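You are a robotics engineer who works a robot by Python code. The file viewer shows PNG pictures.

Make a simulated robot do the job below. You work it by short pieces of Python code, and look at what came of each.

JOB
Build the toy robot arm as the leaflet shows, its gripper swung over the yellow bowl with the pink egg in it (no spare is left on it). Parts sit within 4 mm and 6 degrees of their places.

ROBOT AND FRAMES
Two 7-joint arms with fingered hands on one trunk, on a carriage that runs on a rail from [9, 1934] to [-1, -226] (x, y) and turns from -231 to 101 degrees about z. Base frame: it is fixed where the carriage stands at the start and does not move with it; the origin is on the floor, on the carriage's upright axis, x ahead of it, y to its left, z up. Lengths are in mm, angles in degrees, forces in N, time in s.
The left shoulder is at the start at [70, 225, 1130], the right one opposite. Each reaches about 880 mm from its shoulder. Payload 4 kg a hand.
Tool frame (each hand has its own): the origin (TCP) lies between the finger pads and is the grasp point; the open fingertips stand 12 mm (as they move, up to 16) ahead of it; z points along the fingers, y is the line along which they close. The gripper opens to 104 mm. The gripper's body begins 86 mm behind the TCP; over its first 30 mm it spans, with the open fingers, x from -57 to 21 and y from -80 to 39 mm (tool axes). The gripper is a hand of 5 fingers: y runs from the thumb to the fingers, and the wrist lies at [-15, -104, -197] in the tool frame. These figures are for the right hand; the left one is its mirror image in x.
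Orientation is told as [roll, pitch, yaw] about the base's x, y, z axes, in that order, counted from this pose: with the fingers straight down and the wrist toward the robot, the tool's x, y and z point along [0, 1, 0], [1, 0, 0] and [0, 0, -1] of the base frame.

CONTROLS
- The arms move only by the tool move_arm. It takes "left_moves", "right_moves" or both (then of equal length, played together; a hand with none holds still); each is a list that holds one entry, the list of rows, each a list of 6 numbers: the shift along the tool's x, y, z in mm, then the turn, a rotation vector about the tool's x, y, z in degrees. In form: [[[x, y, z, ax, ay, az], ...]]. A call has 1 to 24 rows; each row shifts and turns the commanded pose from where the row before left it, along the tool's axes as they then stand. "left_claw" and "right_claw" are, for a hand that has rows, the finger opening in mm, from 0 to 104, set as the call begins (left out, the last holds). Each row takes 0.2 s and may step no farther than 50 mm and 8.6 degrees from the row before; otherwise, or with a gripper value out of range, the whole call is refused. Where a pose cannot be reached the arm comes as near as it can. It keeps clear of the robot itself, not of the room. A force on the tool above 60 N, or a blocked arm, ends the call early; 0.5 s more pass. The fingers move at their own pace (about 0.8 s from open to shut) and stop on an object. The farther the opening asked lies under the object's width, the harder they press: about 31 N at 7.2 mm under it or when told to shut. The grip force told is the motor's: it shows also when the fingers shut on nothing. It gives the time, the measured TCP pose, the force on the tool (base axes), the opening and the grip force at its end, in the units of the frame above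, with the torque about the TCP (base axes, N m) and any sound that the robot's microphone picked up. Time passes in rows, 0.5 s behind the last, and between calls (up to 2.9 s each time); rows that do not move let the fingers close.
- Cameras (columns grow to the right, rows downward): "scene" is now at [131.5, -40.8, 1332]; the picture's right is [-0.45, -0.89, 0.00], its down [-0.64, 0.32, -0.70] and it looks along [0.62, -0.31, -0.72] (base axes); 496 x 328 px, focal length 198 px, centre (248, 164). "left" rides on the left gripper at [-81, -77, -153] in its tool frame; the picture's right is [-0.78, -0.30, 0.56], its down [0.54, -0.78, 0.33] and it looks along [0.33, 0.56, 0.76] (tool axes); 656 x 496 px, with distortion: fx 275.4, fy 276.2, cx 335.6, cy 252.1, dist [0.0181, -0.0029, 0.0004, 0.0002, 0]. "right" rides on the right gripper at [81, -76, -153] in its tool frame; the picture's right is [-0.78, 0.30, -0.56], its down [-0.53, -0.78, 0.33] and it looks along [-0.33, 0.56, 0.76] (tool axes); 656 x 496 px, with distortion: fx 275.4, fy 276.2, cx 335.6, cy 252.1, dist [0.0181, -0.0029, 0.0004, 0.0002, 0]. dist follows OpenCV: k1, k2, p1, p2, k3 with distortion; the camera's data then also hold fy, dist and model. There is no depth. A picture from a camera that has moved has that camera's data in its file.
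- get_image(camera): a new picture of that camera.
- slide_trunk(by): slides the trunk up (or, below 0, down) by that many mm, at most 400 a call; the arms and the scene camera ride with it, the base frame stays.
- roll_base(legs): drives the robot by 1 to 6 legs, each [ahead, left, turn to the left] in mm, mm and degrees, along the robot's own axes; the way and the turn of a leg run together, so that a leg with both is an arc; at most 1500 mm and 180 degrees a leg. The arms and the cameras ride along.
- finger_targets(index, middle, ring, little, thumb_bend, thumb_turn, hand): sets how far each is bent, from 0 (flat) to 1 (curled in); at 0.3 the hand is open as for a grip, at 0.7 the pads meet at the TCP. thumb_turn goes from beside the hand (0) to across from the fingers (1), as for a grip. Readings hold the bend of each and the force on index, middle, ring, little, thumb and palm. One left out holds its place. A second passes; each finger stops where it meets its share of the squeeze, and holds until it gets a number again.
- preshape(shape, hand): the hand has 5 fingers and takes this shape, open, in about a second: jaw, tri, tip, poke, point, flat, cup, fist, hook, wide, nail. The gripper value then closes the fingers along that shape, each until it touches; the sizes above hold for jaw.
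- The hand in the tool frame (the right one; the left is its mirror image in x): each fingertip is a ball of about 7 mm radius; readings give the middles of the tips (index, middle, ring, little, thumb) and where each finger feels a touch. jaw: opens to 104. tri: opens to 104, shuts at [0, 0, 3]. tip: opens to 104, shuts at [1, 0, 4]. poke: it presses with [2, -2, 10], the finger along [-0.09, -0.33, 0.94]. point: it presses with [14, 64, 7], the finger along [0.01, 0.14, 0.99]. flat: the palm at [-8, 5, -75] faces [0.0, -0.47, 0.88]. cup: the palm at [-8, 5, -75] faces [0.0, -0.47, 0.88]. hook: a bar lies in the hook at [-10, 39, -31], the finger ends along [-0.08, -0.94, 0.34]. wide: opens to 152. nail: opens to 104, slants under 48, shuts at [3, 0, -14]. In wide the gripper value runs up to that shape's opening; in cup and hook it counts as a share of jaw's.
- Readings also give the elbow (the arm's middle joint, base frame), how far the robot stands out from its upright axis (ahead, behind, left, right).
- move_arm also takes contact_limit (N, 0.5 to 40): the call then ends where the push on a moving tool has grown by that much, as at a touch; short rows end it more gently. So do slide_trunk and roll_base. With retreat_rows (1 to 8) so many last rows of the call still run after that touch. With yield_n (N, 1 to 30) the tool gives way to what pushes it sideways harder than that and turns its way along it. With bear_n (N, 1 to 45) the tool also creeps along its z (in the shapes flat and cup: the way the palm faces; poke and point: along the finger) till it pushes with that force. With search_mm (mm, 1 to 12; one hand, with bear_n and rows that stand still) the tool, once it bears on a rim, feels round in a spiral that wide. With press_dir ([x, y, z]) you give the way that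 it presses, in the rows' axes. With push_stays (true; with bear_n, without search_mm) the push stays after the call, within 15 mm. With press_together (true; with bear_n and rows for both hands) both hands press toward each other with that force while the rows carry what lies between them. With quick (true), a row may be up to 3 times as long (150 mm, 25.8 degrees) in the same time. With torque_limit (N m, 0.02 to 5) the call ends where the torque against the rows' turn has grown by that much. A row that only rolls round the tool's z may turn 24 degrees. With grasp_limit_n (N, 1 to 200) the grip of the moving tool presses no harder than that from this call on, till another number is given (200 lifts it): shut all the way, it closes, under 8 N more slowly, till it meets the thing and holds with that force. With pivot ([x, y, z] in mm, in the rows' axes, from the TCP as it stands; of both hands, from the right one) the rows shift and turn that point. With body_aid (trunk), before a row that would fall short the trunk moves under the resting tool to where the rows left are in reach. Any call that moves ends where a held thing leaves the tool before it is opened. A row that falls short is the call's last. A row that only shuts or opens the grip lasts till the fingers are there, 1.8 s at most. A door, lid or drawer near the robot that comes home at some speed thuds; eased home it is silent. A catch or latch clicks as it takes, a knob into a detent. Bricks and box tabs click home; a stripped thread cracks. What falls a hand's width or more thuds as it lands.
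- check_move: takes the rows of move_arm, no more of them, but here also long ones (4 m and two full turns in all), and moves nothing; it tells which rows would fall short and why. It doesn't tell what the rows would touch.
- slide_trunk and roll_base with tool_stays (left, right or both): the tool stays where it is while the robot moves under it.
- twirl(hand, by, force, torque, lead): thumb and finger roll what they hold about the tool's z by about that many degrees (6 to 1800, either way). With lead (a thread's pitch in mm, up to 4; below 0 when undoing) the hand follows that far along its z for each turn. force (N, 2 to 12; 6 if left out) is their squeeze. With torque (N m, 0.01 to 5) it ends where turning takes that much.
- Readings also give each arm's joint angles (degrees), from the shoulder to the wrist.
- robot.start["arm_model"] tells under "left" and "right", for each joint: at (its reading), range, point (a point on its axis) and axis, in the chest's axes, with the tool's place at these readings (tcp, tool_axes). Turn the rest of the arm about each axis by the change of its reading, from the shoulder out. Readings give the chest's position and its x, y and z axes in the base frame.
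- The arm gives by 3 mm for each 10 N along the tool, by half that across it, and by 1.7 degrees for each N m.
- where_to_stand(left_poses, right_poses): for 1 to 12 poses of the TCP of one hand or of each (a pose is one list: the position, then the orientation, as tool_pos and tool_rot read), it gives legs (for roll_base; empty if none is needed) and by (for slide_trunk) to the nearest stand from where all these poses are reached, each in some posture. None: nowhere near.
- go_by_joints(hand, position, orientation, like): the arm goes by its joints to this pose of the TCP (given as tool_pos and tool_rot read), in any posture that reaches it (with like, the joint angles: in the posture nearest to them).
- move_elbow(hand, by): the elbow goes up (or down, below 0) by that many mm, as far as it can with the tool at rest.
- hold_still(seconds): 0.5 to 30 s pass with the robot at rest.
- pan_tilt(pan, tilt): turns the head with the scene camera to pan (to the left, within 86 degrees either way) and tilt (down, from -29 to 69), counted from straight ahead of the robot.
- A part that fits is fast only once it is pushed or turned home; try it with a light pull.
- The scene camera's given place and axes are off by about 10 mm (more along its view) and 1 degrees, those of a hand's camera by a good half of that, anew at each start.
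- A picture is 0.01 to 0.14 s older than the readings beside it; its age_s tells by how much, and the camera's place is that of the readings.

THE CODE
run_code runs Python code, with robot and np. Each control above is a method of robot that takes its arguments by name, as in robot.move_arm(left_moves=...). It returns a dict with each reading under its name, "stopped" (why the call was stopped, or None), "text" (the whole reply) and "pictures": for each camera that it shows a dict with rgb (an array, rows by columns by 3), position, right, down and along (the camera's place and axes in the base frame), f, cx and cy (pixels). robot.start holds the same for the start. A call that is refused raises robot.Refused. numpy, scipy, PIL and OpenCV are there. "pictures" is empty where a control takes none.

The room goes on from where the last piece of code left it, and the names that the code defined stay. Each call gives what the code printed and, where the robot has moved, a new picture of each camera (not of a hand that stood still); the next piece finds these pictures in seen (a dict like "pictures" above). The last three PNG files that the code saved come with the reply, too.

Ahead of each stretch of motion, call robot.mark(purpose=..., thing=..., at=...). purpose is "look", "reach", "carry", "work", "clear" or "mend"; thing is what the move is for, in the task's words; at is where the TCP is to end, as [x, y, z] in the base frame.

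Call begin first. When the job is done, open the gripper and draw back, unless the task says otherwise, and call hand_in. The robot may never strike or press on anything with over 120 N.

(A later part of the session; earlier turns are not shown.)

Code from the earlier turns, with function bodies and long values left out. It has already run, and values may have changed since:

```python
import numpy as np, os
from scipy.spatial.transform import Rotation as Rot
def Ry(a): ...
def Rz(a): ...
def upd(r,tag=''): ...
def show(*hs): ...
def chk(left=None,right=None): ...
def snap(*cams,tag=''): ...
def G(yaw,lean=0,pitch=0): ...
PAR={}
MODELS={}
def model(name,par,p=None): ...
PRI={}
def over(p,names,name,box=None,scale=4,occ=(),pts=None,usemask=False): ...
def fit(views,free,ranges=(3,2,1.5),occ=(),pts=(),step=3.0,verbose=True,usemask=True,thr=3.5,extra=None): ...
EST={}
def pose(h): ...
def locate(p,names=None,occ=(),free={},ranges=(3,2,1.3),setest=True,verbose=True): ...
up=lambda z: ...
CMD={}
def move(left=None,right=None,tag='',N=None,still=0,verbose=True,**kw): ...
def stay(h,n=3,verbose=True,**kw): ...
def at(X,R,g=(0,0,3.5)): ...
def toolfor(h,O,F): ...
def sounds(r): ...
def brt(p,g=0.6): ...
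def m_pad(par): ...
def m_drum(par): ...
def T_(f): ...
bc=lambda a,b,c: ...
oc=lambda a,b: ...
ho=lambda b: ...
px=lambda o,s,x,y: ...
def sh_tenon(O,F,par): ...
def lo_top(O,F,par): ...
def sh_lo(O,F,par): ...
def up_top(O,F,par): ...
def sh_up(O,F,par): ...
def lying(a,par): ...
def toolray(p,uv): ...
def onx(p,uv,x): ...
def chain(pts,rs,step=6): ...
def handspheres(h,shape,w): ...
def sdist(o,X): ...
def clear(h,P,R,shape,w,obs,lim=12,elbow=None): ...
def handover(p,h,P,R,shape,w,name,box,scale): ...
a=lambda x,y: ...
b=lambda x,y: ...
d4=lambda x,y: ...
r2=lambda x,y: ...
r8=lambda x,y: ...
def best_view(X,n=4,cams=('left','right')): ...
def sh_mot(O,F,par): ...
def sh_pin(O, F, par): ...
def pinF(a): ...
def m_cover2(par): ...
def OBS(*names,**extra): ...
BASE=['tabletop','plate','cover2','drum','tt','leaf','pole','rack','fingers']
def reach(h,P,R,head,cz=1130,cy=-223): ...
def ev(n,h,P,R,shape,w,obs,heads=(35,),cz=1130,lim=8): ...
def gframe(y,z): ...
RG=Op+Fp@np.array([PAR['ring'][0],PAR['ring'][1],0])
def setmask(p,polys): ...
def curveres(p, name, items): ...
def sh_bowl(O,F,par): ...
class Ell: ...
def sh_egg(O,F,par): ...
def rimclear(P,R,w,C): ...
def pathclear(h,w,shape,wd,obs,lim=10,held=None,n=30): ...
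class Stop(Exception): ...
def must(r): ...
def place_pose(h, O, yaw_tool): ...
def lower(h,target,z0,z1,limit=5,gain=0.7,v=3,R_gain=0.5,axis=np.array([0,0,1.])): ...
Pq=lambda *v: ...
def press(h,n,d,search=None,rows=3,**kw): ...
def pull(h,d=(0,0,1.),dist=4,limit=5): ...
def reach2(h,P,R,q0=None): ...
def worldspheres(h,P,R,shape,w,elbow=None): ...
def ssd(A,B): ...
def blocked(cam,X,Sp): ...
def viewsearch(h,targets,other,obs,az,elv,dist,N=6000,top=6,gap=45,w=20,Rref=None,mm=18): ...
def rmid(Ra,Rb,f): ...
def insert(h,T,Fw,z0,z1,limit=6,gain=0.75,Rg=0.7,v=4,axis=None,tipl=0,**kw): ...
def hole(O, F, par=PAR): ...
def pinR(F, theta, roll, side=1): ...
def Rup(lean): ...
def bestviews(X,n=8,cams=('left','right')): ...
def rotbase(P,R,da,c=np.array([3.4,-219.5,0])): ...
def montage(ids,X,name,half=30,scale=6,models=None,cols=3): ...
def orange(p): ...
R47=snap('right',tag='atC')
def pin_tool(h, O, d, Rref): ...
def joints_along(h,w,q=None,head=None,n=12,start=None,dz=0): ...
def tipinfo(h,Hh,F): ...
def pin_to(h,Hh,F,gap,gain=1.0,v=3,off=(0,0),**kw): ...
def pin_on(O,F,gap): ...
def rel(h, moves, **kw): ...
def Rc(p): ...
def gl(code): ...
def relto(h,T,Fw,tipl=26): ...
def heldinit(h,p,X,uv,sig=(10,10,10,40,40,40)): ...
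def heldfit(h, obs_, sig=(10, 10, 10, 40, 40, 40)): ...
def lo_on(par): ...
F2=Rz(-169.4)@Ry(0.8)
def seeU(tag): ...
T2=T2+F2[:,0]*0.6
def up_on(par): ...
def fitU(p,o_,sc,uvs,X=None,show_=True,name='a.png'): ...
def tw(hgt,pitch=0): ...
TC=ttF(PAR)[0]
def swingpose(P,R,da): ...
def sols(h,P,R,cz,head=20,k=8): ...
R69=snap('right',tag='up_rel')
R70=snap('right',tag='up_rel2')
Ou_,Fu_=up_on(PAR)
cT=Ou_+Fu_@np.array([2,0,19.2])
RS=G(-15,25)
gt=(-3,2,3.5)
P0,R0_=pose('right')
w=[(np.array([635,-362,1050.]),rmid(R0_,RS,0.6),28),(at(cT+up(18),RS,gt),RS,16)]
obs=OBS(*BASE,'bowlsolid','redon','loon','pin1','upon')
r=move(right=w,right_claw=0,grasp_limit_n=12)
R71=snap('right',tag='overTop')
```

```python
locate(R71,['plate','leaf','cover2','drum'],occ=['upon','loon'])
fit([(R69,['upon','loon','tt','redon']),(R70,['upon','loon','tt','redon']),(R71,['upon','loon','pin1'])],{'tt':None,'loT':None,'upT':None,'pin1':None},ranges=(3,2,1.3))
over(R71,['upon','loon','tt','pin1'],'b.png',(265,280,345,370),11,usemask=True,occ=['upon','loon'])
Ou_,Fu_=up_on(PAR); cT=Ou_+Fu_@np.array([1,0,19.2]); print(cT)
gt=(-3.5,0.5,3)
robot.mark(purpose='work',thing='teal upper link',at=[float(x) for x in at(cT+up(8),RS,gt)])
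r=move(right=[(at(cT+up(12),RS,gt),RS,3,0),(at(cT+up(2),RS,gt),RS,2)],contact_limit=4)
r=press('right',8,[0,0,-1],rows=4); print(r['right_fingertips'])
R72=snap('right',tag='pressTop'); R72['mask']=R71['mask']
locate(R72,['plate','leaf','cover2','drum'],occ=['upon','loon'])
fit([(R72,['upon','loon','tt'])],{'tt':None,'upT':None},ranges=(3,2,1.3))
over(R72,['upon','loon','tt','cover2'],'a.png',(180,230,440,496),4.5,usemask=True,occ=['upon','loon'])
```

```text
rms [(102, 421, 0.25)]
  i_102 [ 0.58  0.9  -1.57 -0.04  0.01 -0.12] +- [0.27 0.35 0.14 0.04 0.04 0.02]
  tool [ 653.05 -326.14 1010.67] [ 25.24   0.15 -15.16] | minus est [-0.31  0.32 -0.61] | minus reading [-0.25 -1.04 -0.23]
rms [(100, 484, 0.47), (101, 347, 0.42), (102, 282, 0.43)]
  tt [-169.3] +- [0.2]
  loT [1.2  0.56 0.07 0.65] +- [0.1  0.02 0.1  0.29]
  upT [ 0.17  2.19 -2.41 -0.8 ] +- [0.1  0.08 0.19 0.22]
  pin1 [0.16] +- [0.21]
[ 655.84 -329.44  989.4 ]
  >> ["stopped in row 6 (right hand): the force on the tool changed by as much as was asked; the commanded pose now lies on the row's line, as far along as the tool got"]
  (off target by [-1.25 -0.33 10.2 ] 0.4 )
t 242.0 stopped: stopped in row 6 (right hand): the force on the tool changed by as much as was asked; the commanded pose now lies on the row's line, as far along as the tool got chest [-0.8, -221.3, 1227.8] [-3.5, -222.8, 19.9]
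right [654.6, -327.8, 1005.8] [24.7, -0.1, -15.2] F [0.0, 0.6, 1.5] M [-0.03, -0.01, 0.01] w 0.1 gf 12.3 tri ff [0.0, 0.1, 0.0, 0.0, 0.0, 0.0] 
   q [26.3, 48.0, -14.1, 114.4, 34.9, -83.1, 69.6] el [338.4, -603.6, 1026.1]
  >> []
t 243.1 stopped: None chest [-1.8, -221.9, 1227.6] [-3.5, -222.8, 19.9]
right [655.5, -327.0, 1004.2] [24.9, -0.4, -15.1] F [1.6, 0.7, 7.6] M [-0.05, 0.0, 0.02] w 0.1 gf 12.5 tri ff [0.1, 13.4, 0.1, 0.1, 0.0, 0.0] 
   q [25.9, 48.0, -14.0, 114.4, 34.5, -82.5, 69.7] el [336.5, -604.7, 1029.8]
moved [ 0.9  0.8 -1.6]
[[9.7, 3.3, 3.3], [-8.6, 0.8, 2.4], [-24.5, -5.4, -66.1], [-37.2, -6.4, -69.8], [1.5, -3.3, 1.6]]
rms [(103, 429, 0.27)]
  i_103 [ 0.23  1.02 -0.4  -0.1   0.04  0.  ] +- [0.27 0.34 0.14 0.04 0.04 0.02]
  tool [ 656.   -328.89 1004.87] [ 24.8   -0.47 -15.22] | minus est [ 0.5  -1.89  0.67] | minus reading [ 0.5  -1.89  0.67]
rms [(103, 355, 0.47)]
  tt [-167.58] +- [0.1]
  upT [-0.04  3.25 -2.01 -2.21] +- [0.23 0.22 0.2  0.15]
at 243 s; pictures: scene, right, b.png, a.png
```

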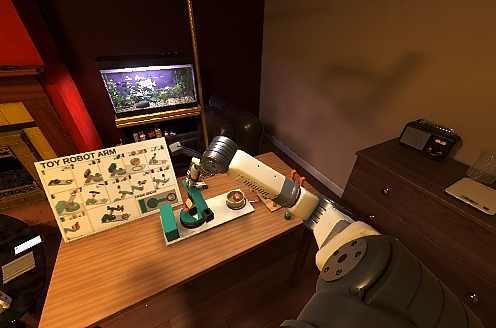

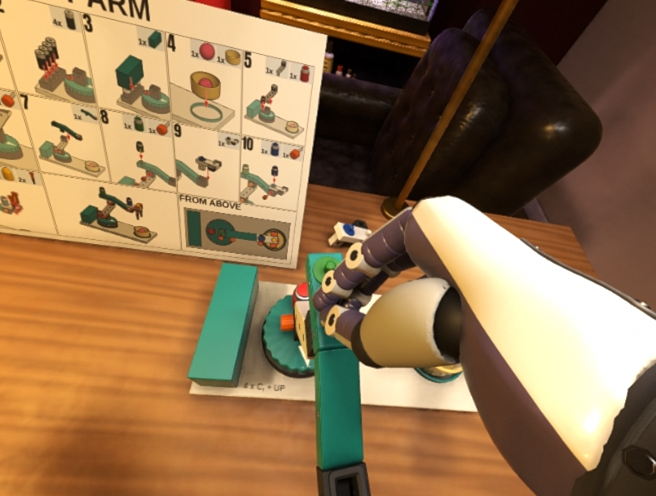

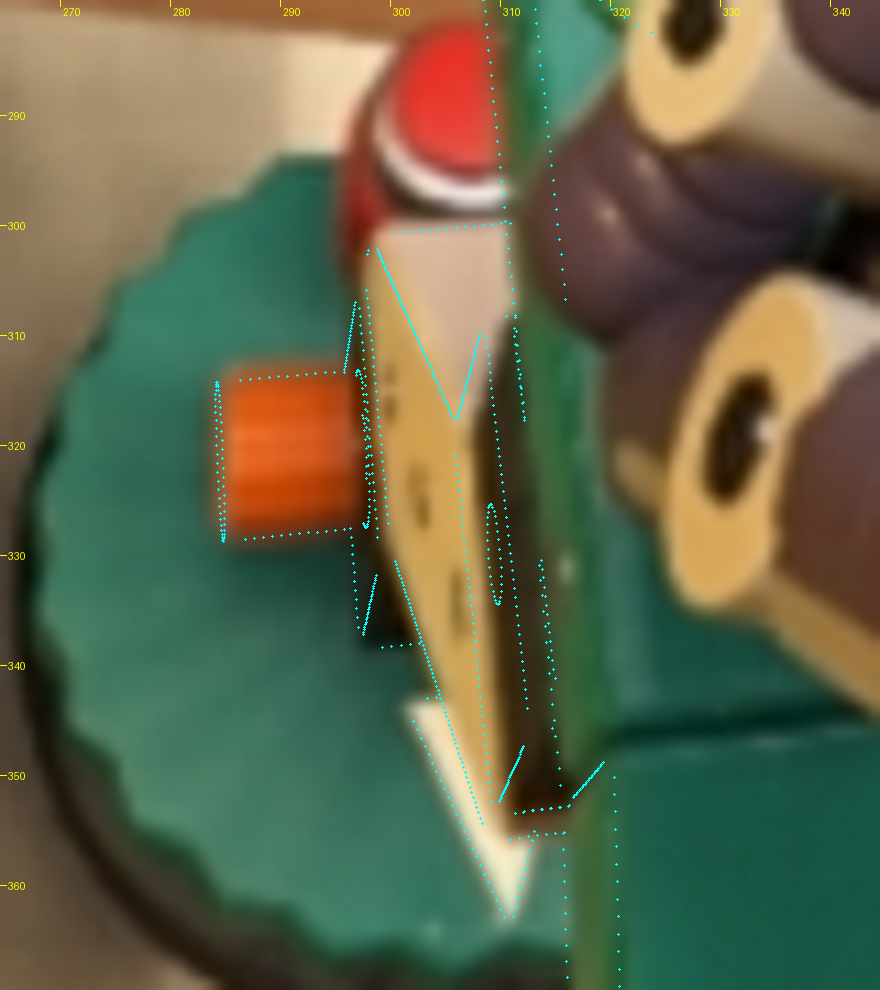

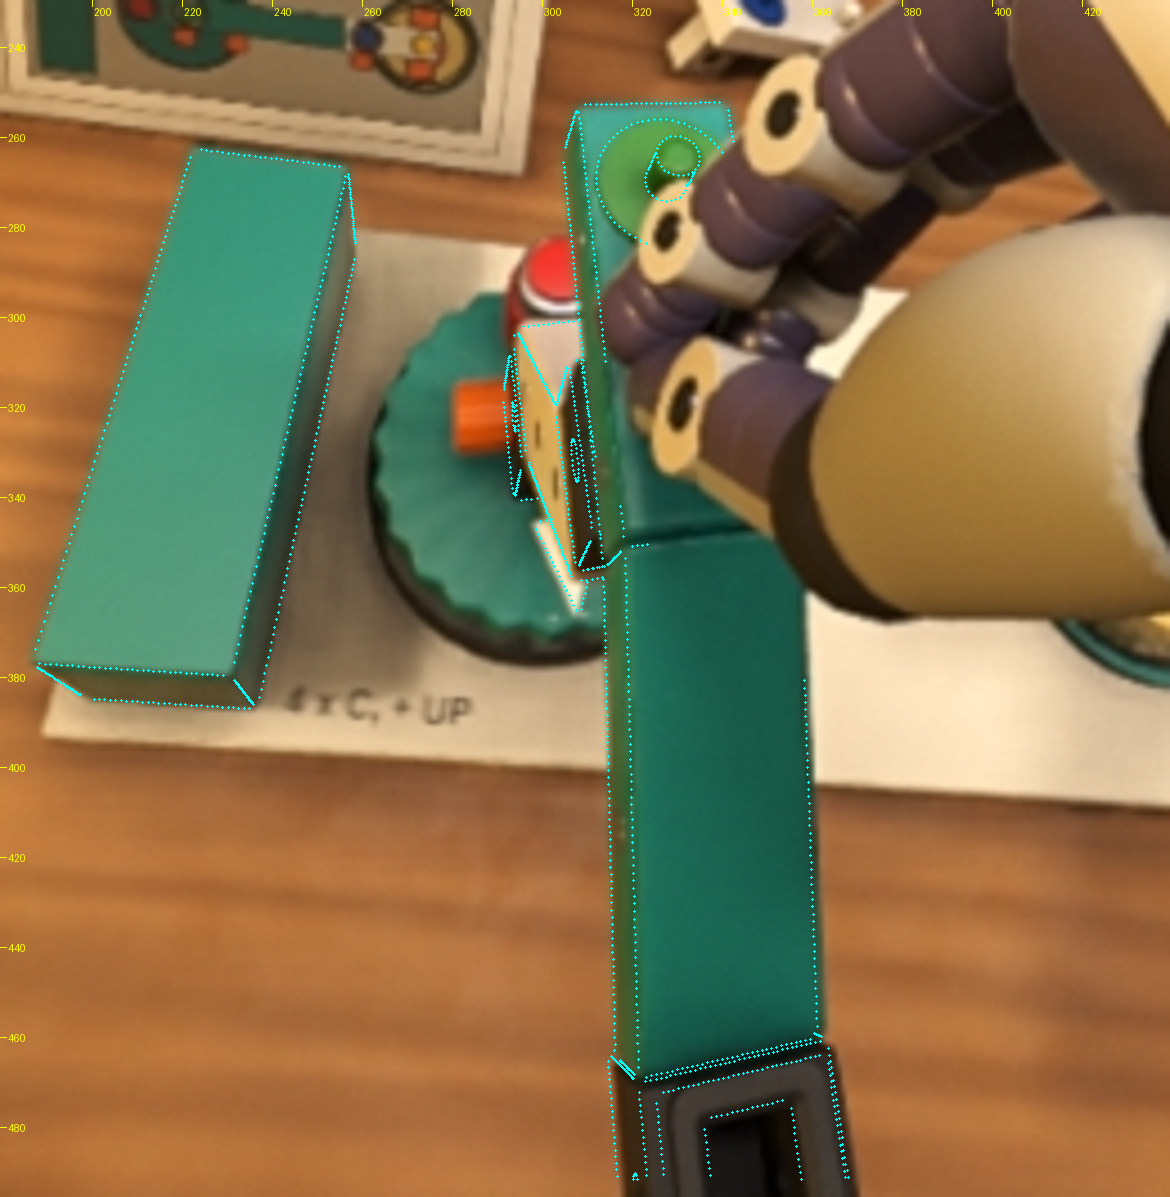

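```python
P,R=pose('right'); gm=np.array([-8.6,0.8,2.4]); cm=P+R@gm; print(cm,np.hypot(*(cm-TC)[:2]),Fu_.T@(cm-Ou_))
N=13; w=[]
for k in range(1,N+1):
    f_=k/N; f_=0.5*f_+0.5*(3*f_**2-2*f_**3); Rk=Rz(35*f_)@R; ck=TC+Rz(79*f_)@(cm-TC); w.append((ck-Rk@gm,Rk))
rows=[];Pp_,Rp_=P,R
for Pk,Rk in w:
    rows.append([float(x) for x in np.concatenate([Rp_.T@(Pk-Pp_),np.degrees(Rot.from_matrix(Rp_.T@Rk).as_rotvec())])]); Pp_,Rp_=Pk,Rk
print(robot.check_move(right_moves=[rows])['text'])
robot.mark(purpose='work',thing='toy arm on its turntable',at=[float(x) for x in w[-1][0]])
r=robot.move_arm(right_moves=[rows],bear_n=7,press_dir=[float(x) for x in R.T@np.array([0,0,-1.])]); upd(r); EST['right']=None; CMD['right']=None; print(sounds(r)); show('right')
R73=snap('right',tag='swung'); R73['mask']=R71['mask']
PAR['tt'][0]=-90.5; PAR['loT'][2:]=0; PAR['upT'][2:]=0
locate(R73,['plate','leaf','cover2','drum'],occ=['upon','loon'])
over(R73,['upon','loon','tt','cover2','pin1','redon'],'a.png',(180,200,440,460),4.5,usemask=True,occ=['upon','loon'])
```

```text
[ 655.03 -335.67  999.09] 46.69913679376366 [ 2.47  5.58 29.2 ]
every row is in reach
right fingertips at the last pose, as now bent (base frame): [[702.0, -348.0, 999.0], [706.0, -364.0, 994.0], [716.0, -407.0, 1048.0], [719.0, -419.0, 1047.0], [699.0, -358.0, 998.0]]
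[]
t 246.3 stopped: None chest [-0.2, -221.8, 1227.8] [-3.5, -222.7, 19.9]
right [702.0, -357.0, 980.8] [25.1, 0.0, 20.1] F [0.4, 0.1, 0.3] M [-0.02, 0.0, 0.01] w 0.1 gf 11.6 tri ff [0.0, 0.0, 0.0, 0.0, 0.1, 0.0] 
   q [33.2, 50.1, -13.6, 86.7, 70.2, -69.9, 14.8] el [357.6, -605.7, 1056.5]
rms [(104, 401, 0.33)]
  i_104 [-0.11  0.94 -0.18 -0.03  0.1  -0.06] +- [0.24 0.25 0.11 0.03 0.03 0.02]
  tool [ 702.64 -358.77  981.06] [24.99 -0.19 20.08] | minus est [ 0.64 -1.77  0.26] | minus reading [ 0.64 -1.77  0.26]
at 246 s; pictures: scene, right, a.png
```

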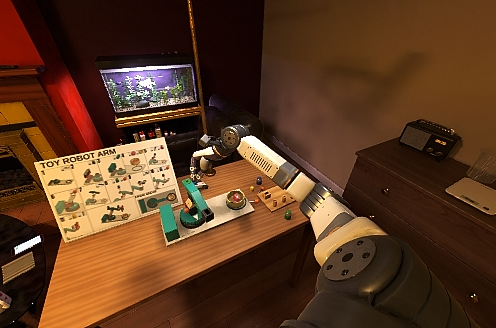

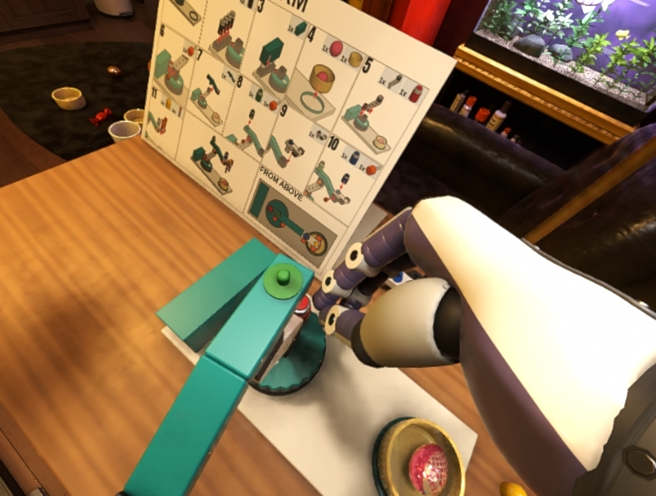

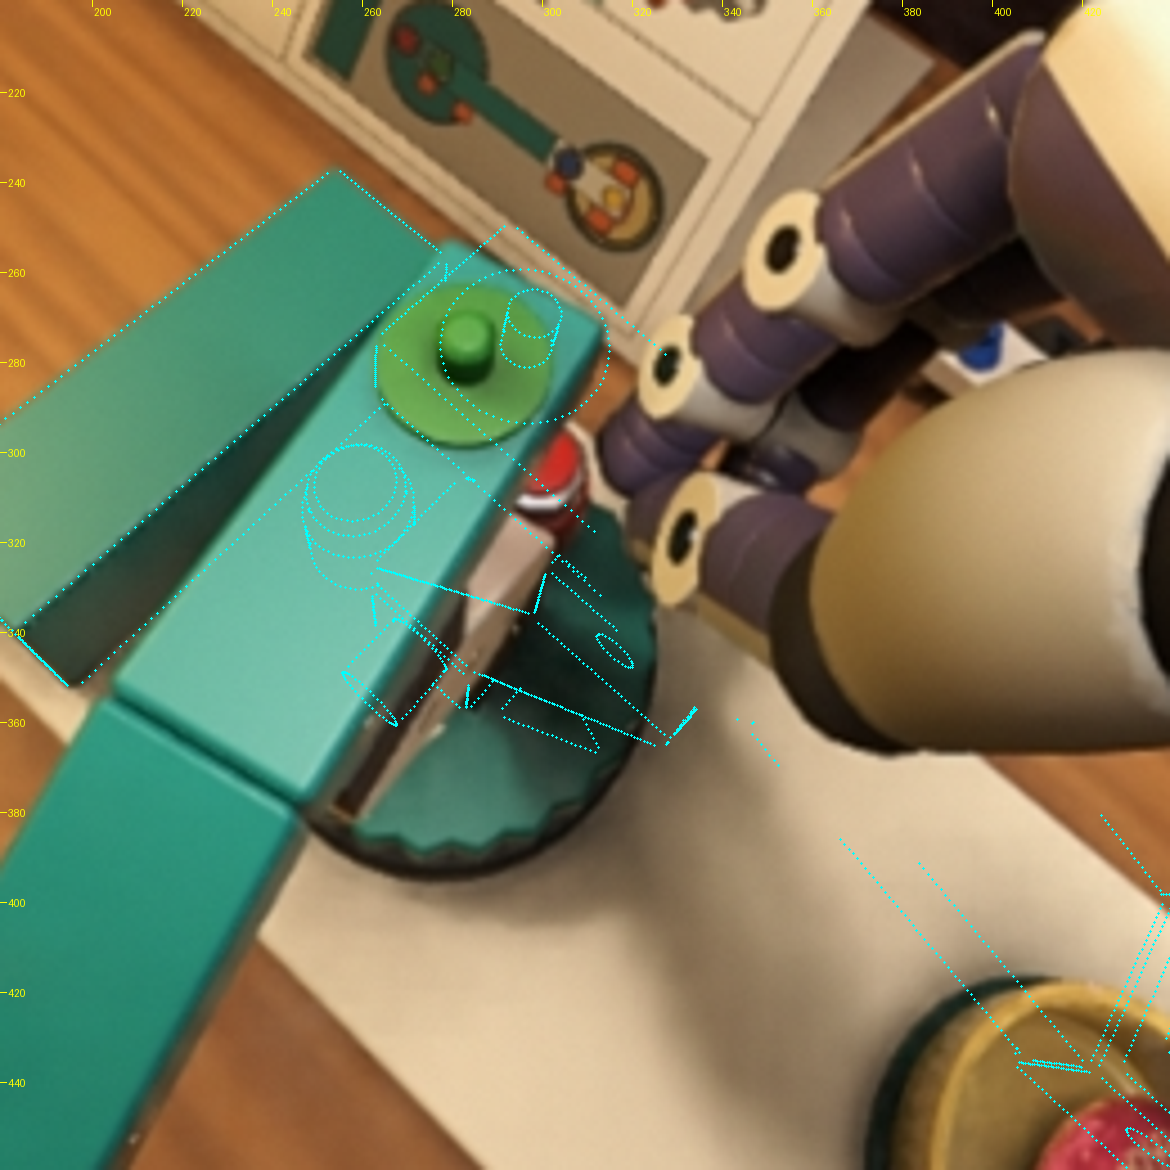

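```python
PAR['tt'][0]=-168.5
fit([(R73,['upon','loon','tt'])],{'tt':None,'upT':None},ranges=(4,3,2,1.3))
over(R73,['upon','loon','tt','cover2','redon'],'a.png',(100,200,440,496),3.5,usemask=True,occ=['upon','loon'])
Ou_,Fu_=up_on(PAR); T3=up_top(Ou_,Fu_,PAR); print(T3); Hn=np.degrees(np.arctan2(Fu_[1,0],Fu_[0,0])); print(Hn)
obs=OBS(*BASE,'bowlsolid','redon','loon','pin1','upon')
for lean in (0,15,30):
    R=G(Hn+90,lean); P=at(T3-up(14),R); print('grasp',lean,sols('right',P,R,1228,k=4),clear('right',P,R,'tri',28,obs,10))
    print('    end',sols('right',*swingpose(P,R,79),1228,k=3))
for yaw,lean in ((Hn+180-30,0),(Hn+180-15,0),(Hn+180,0),(Hn+180-15,10)):
    R=G(yaw,lean); P=at(T3-up(13)-Fu_[:,1]*23,R,(-8.6,2,3.3)); print('push',round(yaw),lean,sols('right',P,R,1228,k=4),clear('right',P,R,'tri',0,obs,14))
    print('    end',sols('right',*swingpose(P,R,79),1228,k=3))
```

```text
rms [(104, 441, 0.45)]
  tt [-166.53] +- [0.09]
  upT [-0.24  2.25 -0.05 -2.99] +- [0.16 0.07 0.14 0.12]
[ 559.63 -347.53  960.79]
-169.52671573591564
grasp 0 [(2, [29, -21, 14, 107, -72, -113, 55], 959), (9, [98, 46, -115, 107, 78, -105, 160], 1256), (4, [117, 34, -142, 107, 92, -85, 162], 1347)] [(0.2, 'thumb', 'upon'), (0.6, 'index', 'upon'), (0.9, 'middle', 'upon')]
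    end [(21, [29, 16, 23, 98, 6, -94, -5], 953), (22, [26, 24, 16, 98, 14, -92, 4], 959), (25, [24, 33, 9, 98, 22, -90, 13], 976)]
grasp 15 [(2, [20, -13, 3, 117, -59, -112, 69], 922)] [(0.2, 'thumb', 'upon'), (0.6, 'index', 'upon'), (0.9, 'middle', 'upon')]
    end [(23, [26, 21, 27, 95, 24, -92, 2], 955), (27, [23, 29, 20, 95, 32, -88, 10], 964), (32, [20, 37, 13, 95, 39, -82, 18], 983)]
grasp 30 [(6, [10, -4, -5, 125, -49, -108, 87], 898), (0, [94, 50, -117, 125, 50, -107, -172], 1233), (2, [115, 36, -144, 125, 62, -88, -160], 1332)] [(0.2, 'thumb', 'upon'), (0.6, 'index', 'upon'), (0.9, 'middle', 'upon')]
    end [(22, [28, 19, 37, 90, 34, -92, 0], 954), (18, [33, 13, 44, 90, 25, -96, -7], 960), (15, [39, 7, 51, 90, 15, -99, -16], 976)]
push -20 0 [(4, [17, 0, 0, 125, -24, -110, 25], 908), (10, [17, -10, 6, 125, -32, -105, 15], 914), (1, [28, 40, -30, 125, 15, -114, 72], 999), (10, [49, 55, -57, 125, 32, -105, 93], 1098)] [(-3.8, 'middle', 'upon'), (11.3, 'index', 'upon'), (13.5, 'thumb', 'upon')]
    end [(3, [36, 20, 33, 85, 34, -112, -60], 981), (14, [28, 34, 18, 85, 55, -100, -48], 992), (29, [24, 50, 2, 85, 73, -85, -41], 1036)]
push -5 0 [(7, [15, 2, 3, 128, -12, -108, 14], 905), (6, [15, 13, -3, 128, -3, -109, 26], 913), (6, [16, 23, -9, 128, 5, -109, 37], 932), (11, [23, 43, -25, 128, 21, -104, 60], 1003)] [(-1.0, 'middle', 'upon'), (11.9, 'thumb', 'upon')]
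    end [(3, [35, 30, 22, 77, 50, -111, -67], 1000), (16, [31, 44, 6, 77, 71, -98, -59], 1028), (32, [33, 58, -15, 77, 89, -83, -56], 1083)]
push 10 0 [(8, [14, 5, 7, 128, 2, -106, 3], 905), (10, [13, 16, 2, 128, 10, -105, 15], 914), (12, [14, 26, -4, 128, 17, -102, 26], 935), (15, [19, 47, -19, 128, 29, -94, 47], 1009)] [(1.3, 'middle', 'upon'), (9.1, 'thumb', 'upon')]
    end [(4, [38, 38, 10, 69, 64, -111, -76], 1030), (17, [38, 51, -10, 69, 85, -97, -72], 1069), (31, [48, 63, -39, 69, 104, -84, -73], 1128)]
push -5 10 [(10, [13, 6, 8, 129, 2, -105, 21], 902), (11, [12, 16, 3, 129, 9, -104, 32], 912), (13, [12, 27, -3, 129, 16, -101, 43], 934), (14, [16, 47, -18, 129, 27, -93, 64], 1008)] [(-3.3, 'middle', 'upon'), (11.2, 'thumb', 'upon'), (12.1, 'ring', 'upon')]
    end [(0, [41, 33, 18, 66, 54, -114, -63], 1026), (13, [39, 45, -1, 66, 76, -102, -57], 1052), (26, [43, 57, -25, 66, 96, -89, -56], 1101)]
at 246 s; pictures: a.png
```

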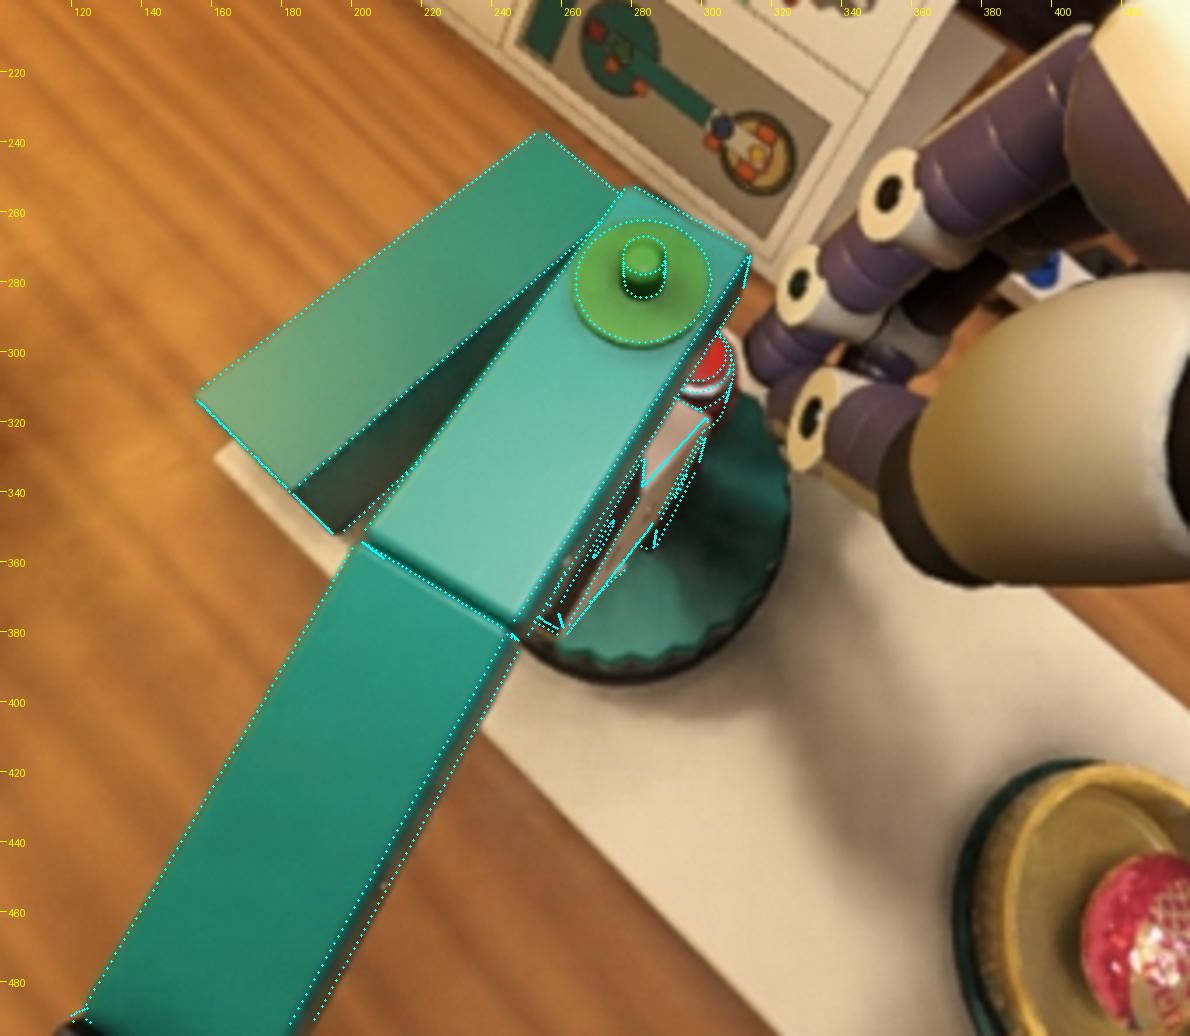

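```python
gm=np.array([-8.6,2,3.3])
Rq=G(8,-4); cq=T3-up(13)-Fu_[:,1]*30
P0,R0_=pose('right')
w=[(np.array([698,-362,1022.]),rmid(R0_,Rq,0.2),18),(np.array([620,-325,1022.]),rmid(R0_,Rq,0.7),35),(at(cq+up(35)-Fu_[:,1]*4,Rq,gm),Rq,25),(at(cq,Rq,gm),Rq,12)]
pathclear('right',w,'tri',0,obs,16,n=50); c=chk(right=w)
robot.mark(purpose='mend',thing='toy arm on its turntable',at=[float(x) for x in w[-1][0]])
r=must(move(right=w))
R74=snap('right',tag='besideBlock'); R74['mask']=R71['mask']
locate(R74,['plate','leaf','cover2','drum'],occ=['upon','loon'])
over(R74,['upon','loon','tt','cover2','pin1'],'a.png',(180,130,480,430),4,usemask=True,occ=['upon','loon'])
P,R=pose('right'); print(Fu_.T@(P+R@gm-T3))
```

```text
path: [(6.1, ('index', 'upon'), 0), (8.4, ('middle', 'upon'), 49), (15.9, ('ring', 'upon'), 49)]
check (12 rows): every row is in reach
right fingertips at the last pose, as now bent (base frame): [[553.0, -300.0, 946.0], [553.0, -318.0, 949.0], [549.0, -330.0, 1019.0], [550.0, -341.0, 1023.0], [547.0, -308.0, 949.0]]
t 249.2 stopped: None chest [-0.3, -221.9, 1227.8] [-3.5, -222.8, 19.9]
right [550.1, -308.5, 950.5] [-3.9, 0.1, 7.9] F [0.1, -0.2, 0.0] M [-0.01, 0.0, 0.02] w 0.1 gf 12.4 tri ff [0.1, 0.0, 0.0, 0.1, 0.0, 0.1] 
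   q [29.7, 51.1, -34.4, 127.6, 28.7, -95.7, 56.2] el [343.4, -610.7, 1041.6]
rms [(105, 378, 0.22)]
  i_105 [-0.54  1.18  0.17 -0.1  -0.03  0.  ] +- [0.32 0.27 0.26 0.04 0.05 0.03]
  tool [ 550.4  -308.83  950.52] [-3.92  0.12  7.99] | minus est [-0.22  0.32  0.01] | minus reading [ 0.3  -0.33  0.02]
[  1.07 -30.83 -12.99]
at 249 s; pictures: scene, right, a.png
```

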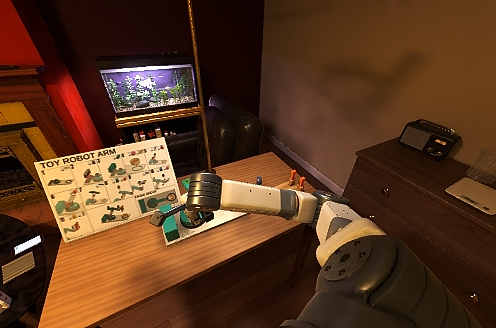

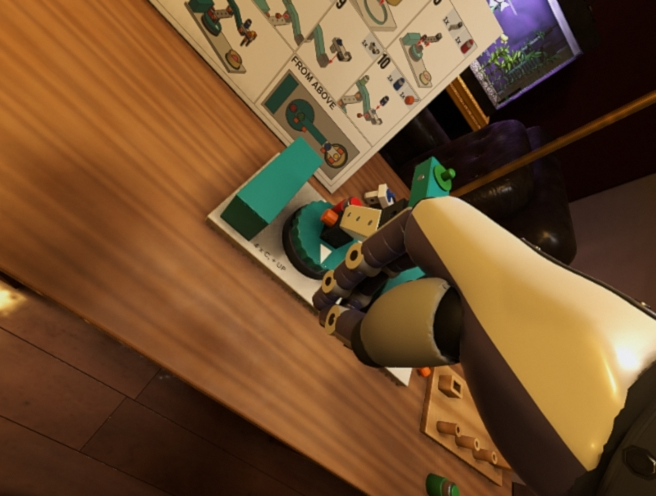

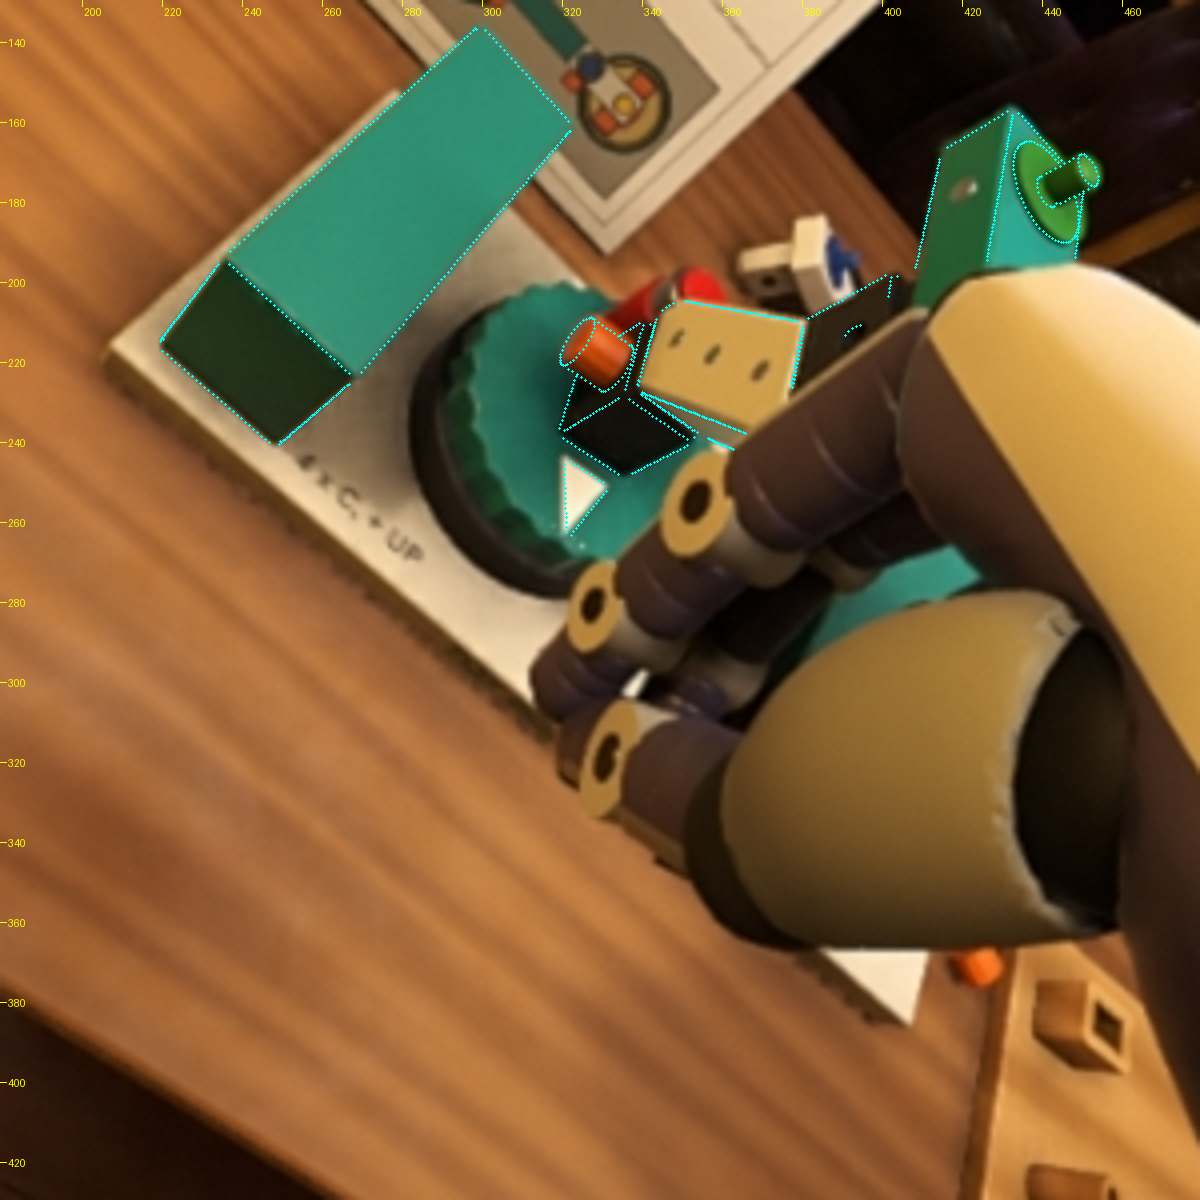

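```python
P,R=pose('right'); cm0=P+R@gm; R00=R.copy()
def arcpose(a): Rk=Rz(a*0.68)@R00; return TC+Rz(a)@(cm0-TC)-Rk@gm,Rk
robot.mark(purpose='work',thing='toy arm on its turntable',at=[float(x) for x in arcpose(83)[0]])
r=move(right=[(*arcpose(a),4,0) for a in (5,10,15,20)],contact_limit=7)
R75=snap('right',tag='push20'); R75['mask']=R71['mask']
locate(R75,['plate','leaf','cover2','drum'],occ=['upon','loon'])
PAR['tt'][0]=-155; PAR['upT'][3]=1.5
over(R75,['upon','loon','tt','cover2','pin1'],'a.png',(180,130,480,430),4,usemask=True,occ=['upon','loon'])
```

```text
t 252.5 stopped: None chest [-0.4, -221.9, 1227.8] [-3.5, -222.8, 19.9]
right [558.3, -359.4, 951.0] [-4.0, 0.0, 21.6] F [-0.2, 0.1, 0.0] M [-0.02, -0.03, -0.03] w 0.1 gf 11.7 tri ff [0.0, 0.8, 0.0, 0.0, 0.1, 0.1] 
   q [20.7, 66.4, -26.3, 127.3, 42.2, -75.3, 43.0] el [307.8, -678.2, 1100.0]
rms [(106, 397, 0.28)]
  i_106 [-0.24  0.55 -0.2  -0.03  0.02  0.11] +- [0.32 0.25 0.19 0.04 0.05 0.02]
  tool [ 557.7  -359.23  951.28] [-3.91 -0.21 21.61] | minus est [0.49 0.32 0.56] | minus reading [-0.6   0.17  0.28]
at 252 s; pictures: scene, right, a.png
```

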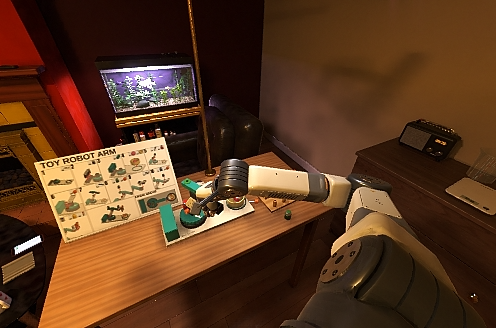

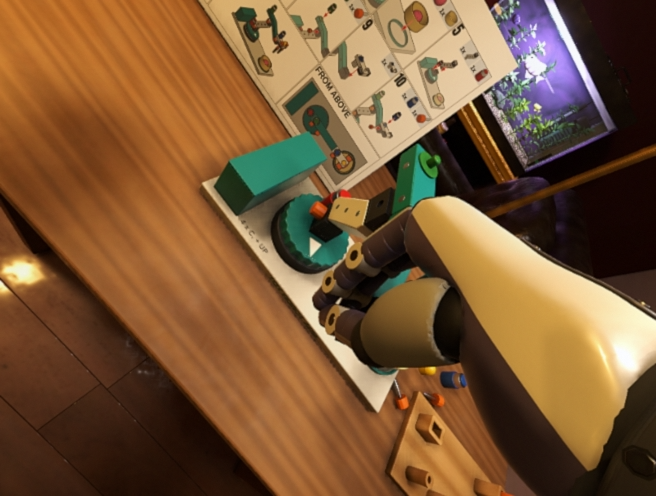

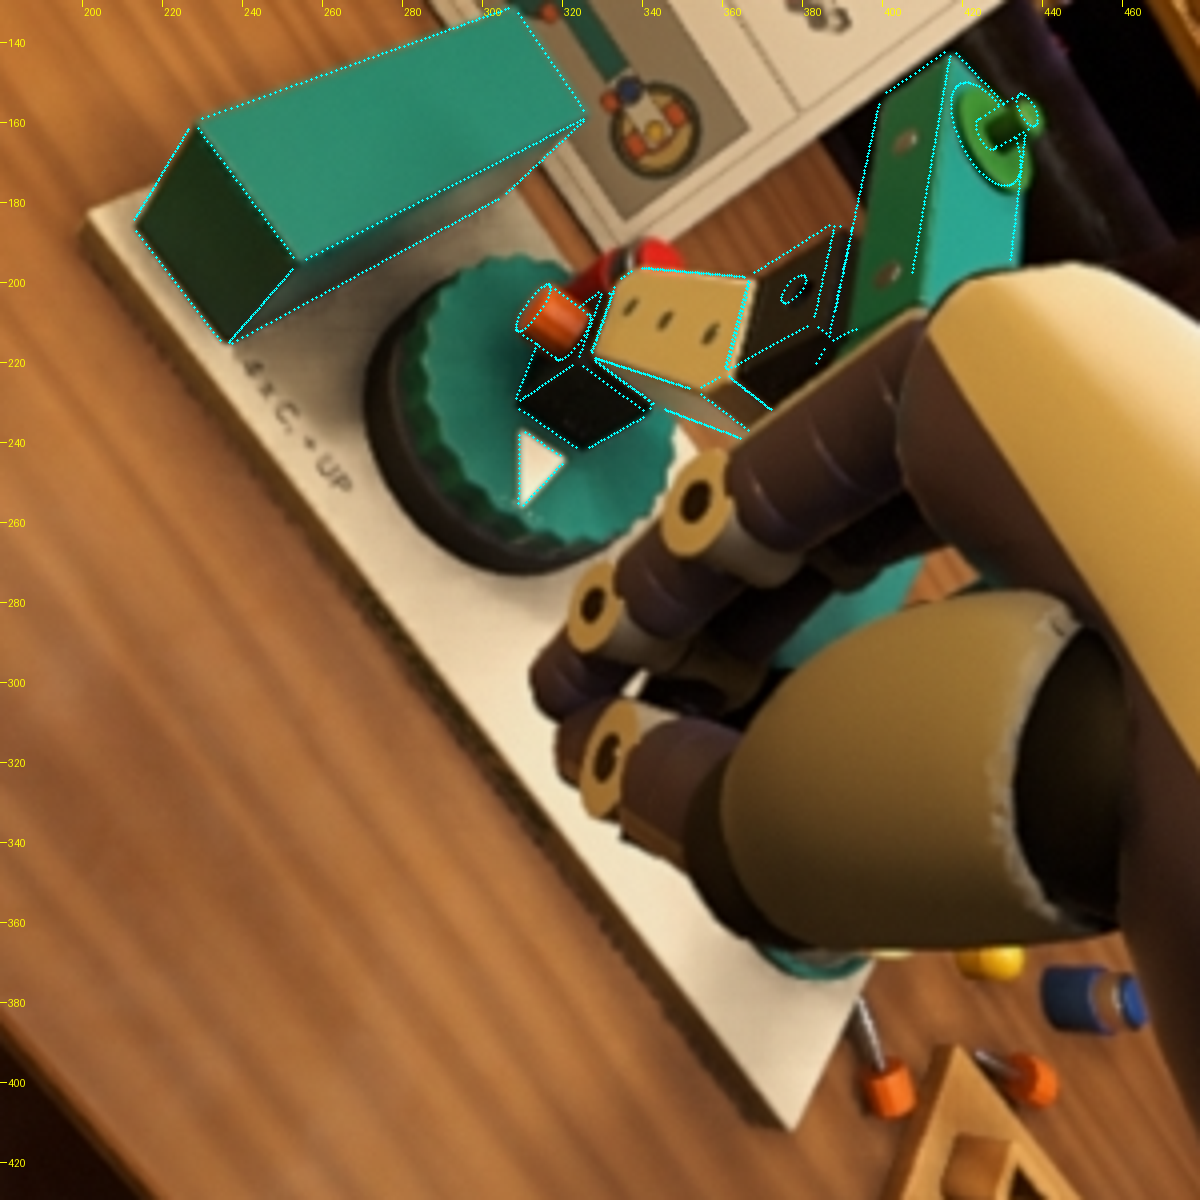

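```python
EST['right']=None
w=[(*arcpose(a),v,0) for a,v in ((26,6),(34,8),(42,10),(50,10),(58,10),(66,10),(73,7),(78,4))]
c=chk(right=w)
r=must(move(right=w))
R76=snap('right',tag='push78'); R76['mask']=R71['mask']
locate(R76,['plate','leaf','cover2','drum'],occ=['upon','loon'])
PAR['tt'][0]=-96; PAR['upT'][3]=1.5
over(R76,['upon','loon','tt','cover2','pin1'],'a.png',(180,100,480,400),4,usemask=True,occ=['upon','loon'])
```

```text
check (20 rows): every row is in reach
right fingertips at the last pose, as now bent (base frame): [[652.0, -451.0, 945.0], [666.0, -461.0, 948.0], [674.0, -472.0, 1017.0], [683.0, -478.0, 1022.0], [655.0, -461.0, 948.0]]
t 256.8 stopped: None chest [-0.4, -221.9, 1227.8] [-3.5, -222.8, 19.9]
right [658.0, -457.8, 950.1] [-3.8, -0.1, 61.2] F [-1.6, 0.5, 0.6] M [-0.04, -0.01, 0.01] w 0.1 gf 11.9 tri ff [0.1, 0.9, 0.0, 0.0, 0.0, 0.0] 
   q [26.9, 69.4, -22.8, 90.1, 90.5, -63.0, -38.4] el [318.3, -682.8, 1126.4]
rms [(107, 354, 0.19)]
  i_107 [-0.73  0.1  -0.78  0.01  0.13  0.05] +- [0.22 0.2  0.11 0.02 0.03 0.02]
  tool [ 657.82 -457.9   949.69] [-3.84 -0.19 61.05] | minus est [-0.03  0.42 -0.66] | minus reading [-0.18 -0.1  -0.41]
at 257 s; pictures: scene, right, a.png
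```

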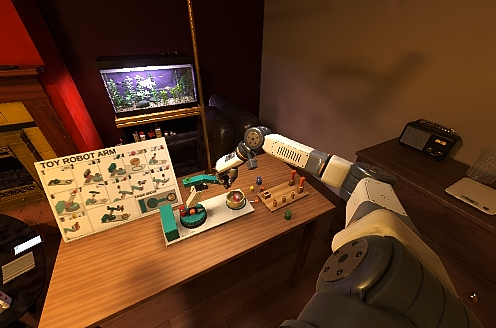

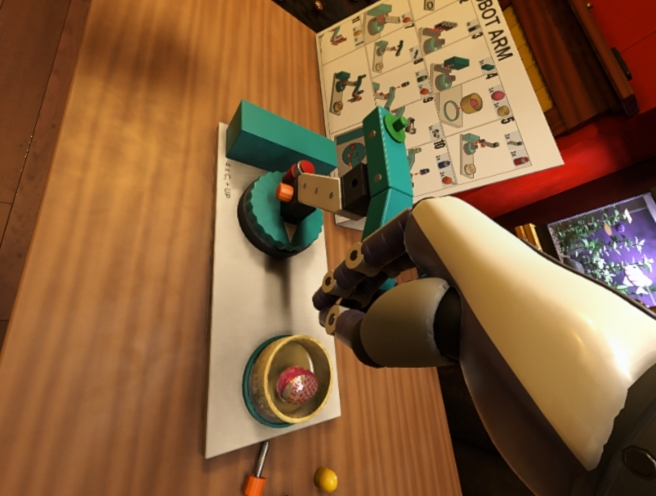

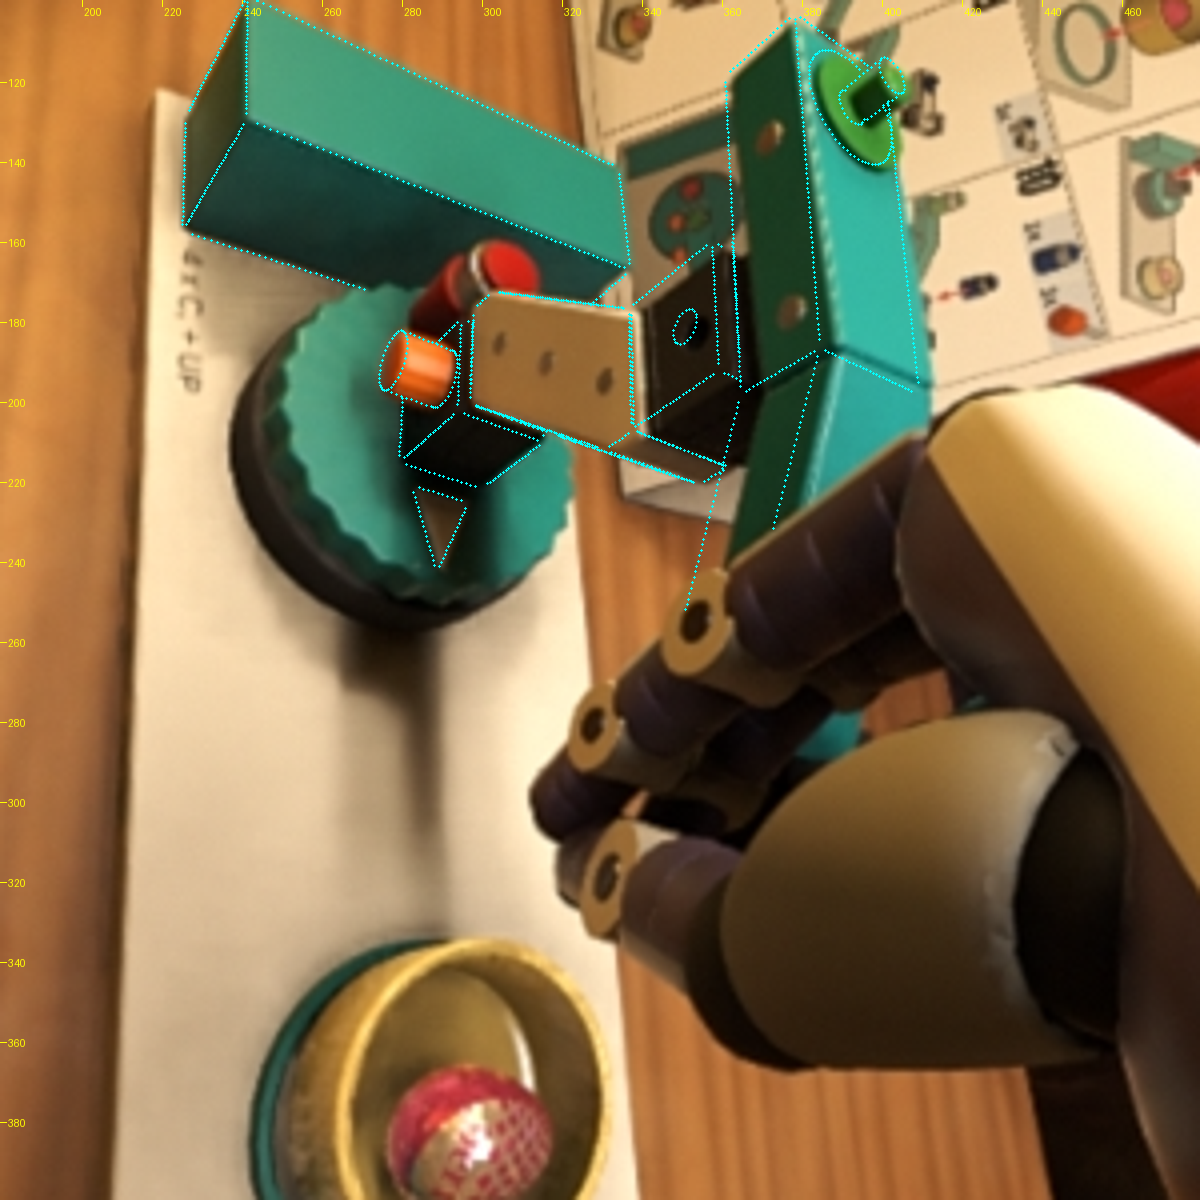

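```python
PRI['loT']=(np.array([1.0,0.7,0,0]),np.array([0.4,1.,1.5,3])); PRI['upT']=(np.array([0.,2,0,0]),np.array([0.5,1.5,1.5,3]))
PAR['loT'][3]=2; PAR['upT'][3]=2.5
MODELS['arrow']=lambda par:[o for o in model('tt',par)]
fit([(R76,['upon','loon','tt','redon','pin1'])],{'tt':None,'upT':None,'loT':None},ranges=(4,3,2,1.3))
over(brt(R76,0.7),['upon','loon','tt','redon','pin1'],'a.png',(250,100,430,290),6,usemask=True,occ=['upon','loon'])
Ou_,Fu_=up_on(PAR); T3=up_top(Ou_,Fu_,PAR); print(T3,np.degrees(np.arctan2(*(T3-TC)[[1,0]])),np.degrees(np.arctan2(Fu_[1,0],Fu_[0,0])))
print('bowl dir',np.degrees(np.arctan2(*(RG+[2,1.7,0]-TC)[[1,0]])),np.degrees(np.arctan2(*(RG-TC)[[1,0]])))
```

```text
rms [(107, 449, 0.46)]
  tt [-94.3] +- [0.26]
  upT [0.1  1.15 2.7  1.4 ] +- [0.13 0.2  0.3  0.31]
  loT [ 0.54  0.31 -1.4   0.5 ] +- [0.23 0.1  0.15 0.38]
[ 694.1  -461.03  962.92] -91.92911987151506 -92.42268070755384
bowl dir -89.72719353125639 -90.33794193507617
at 257 s; pictures: a.png
```

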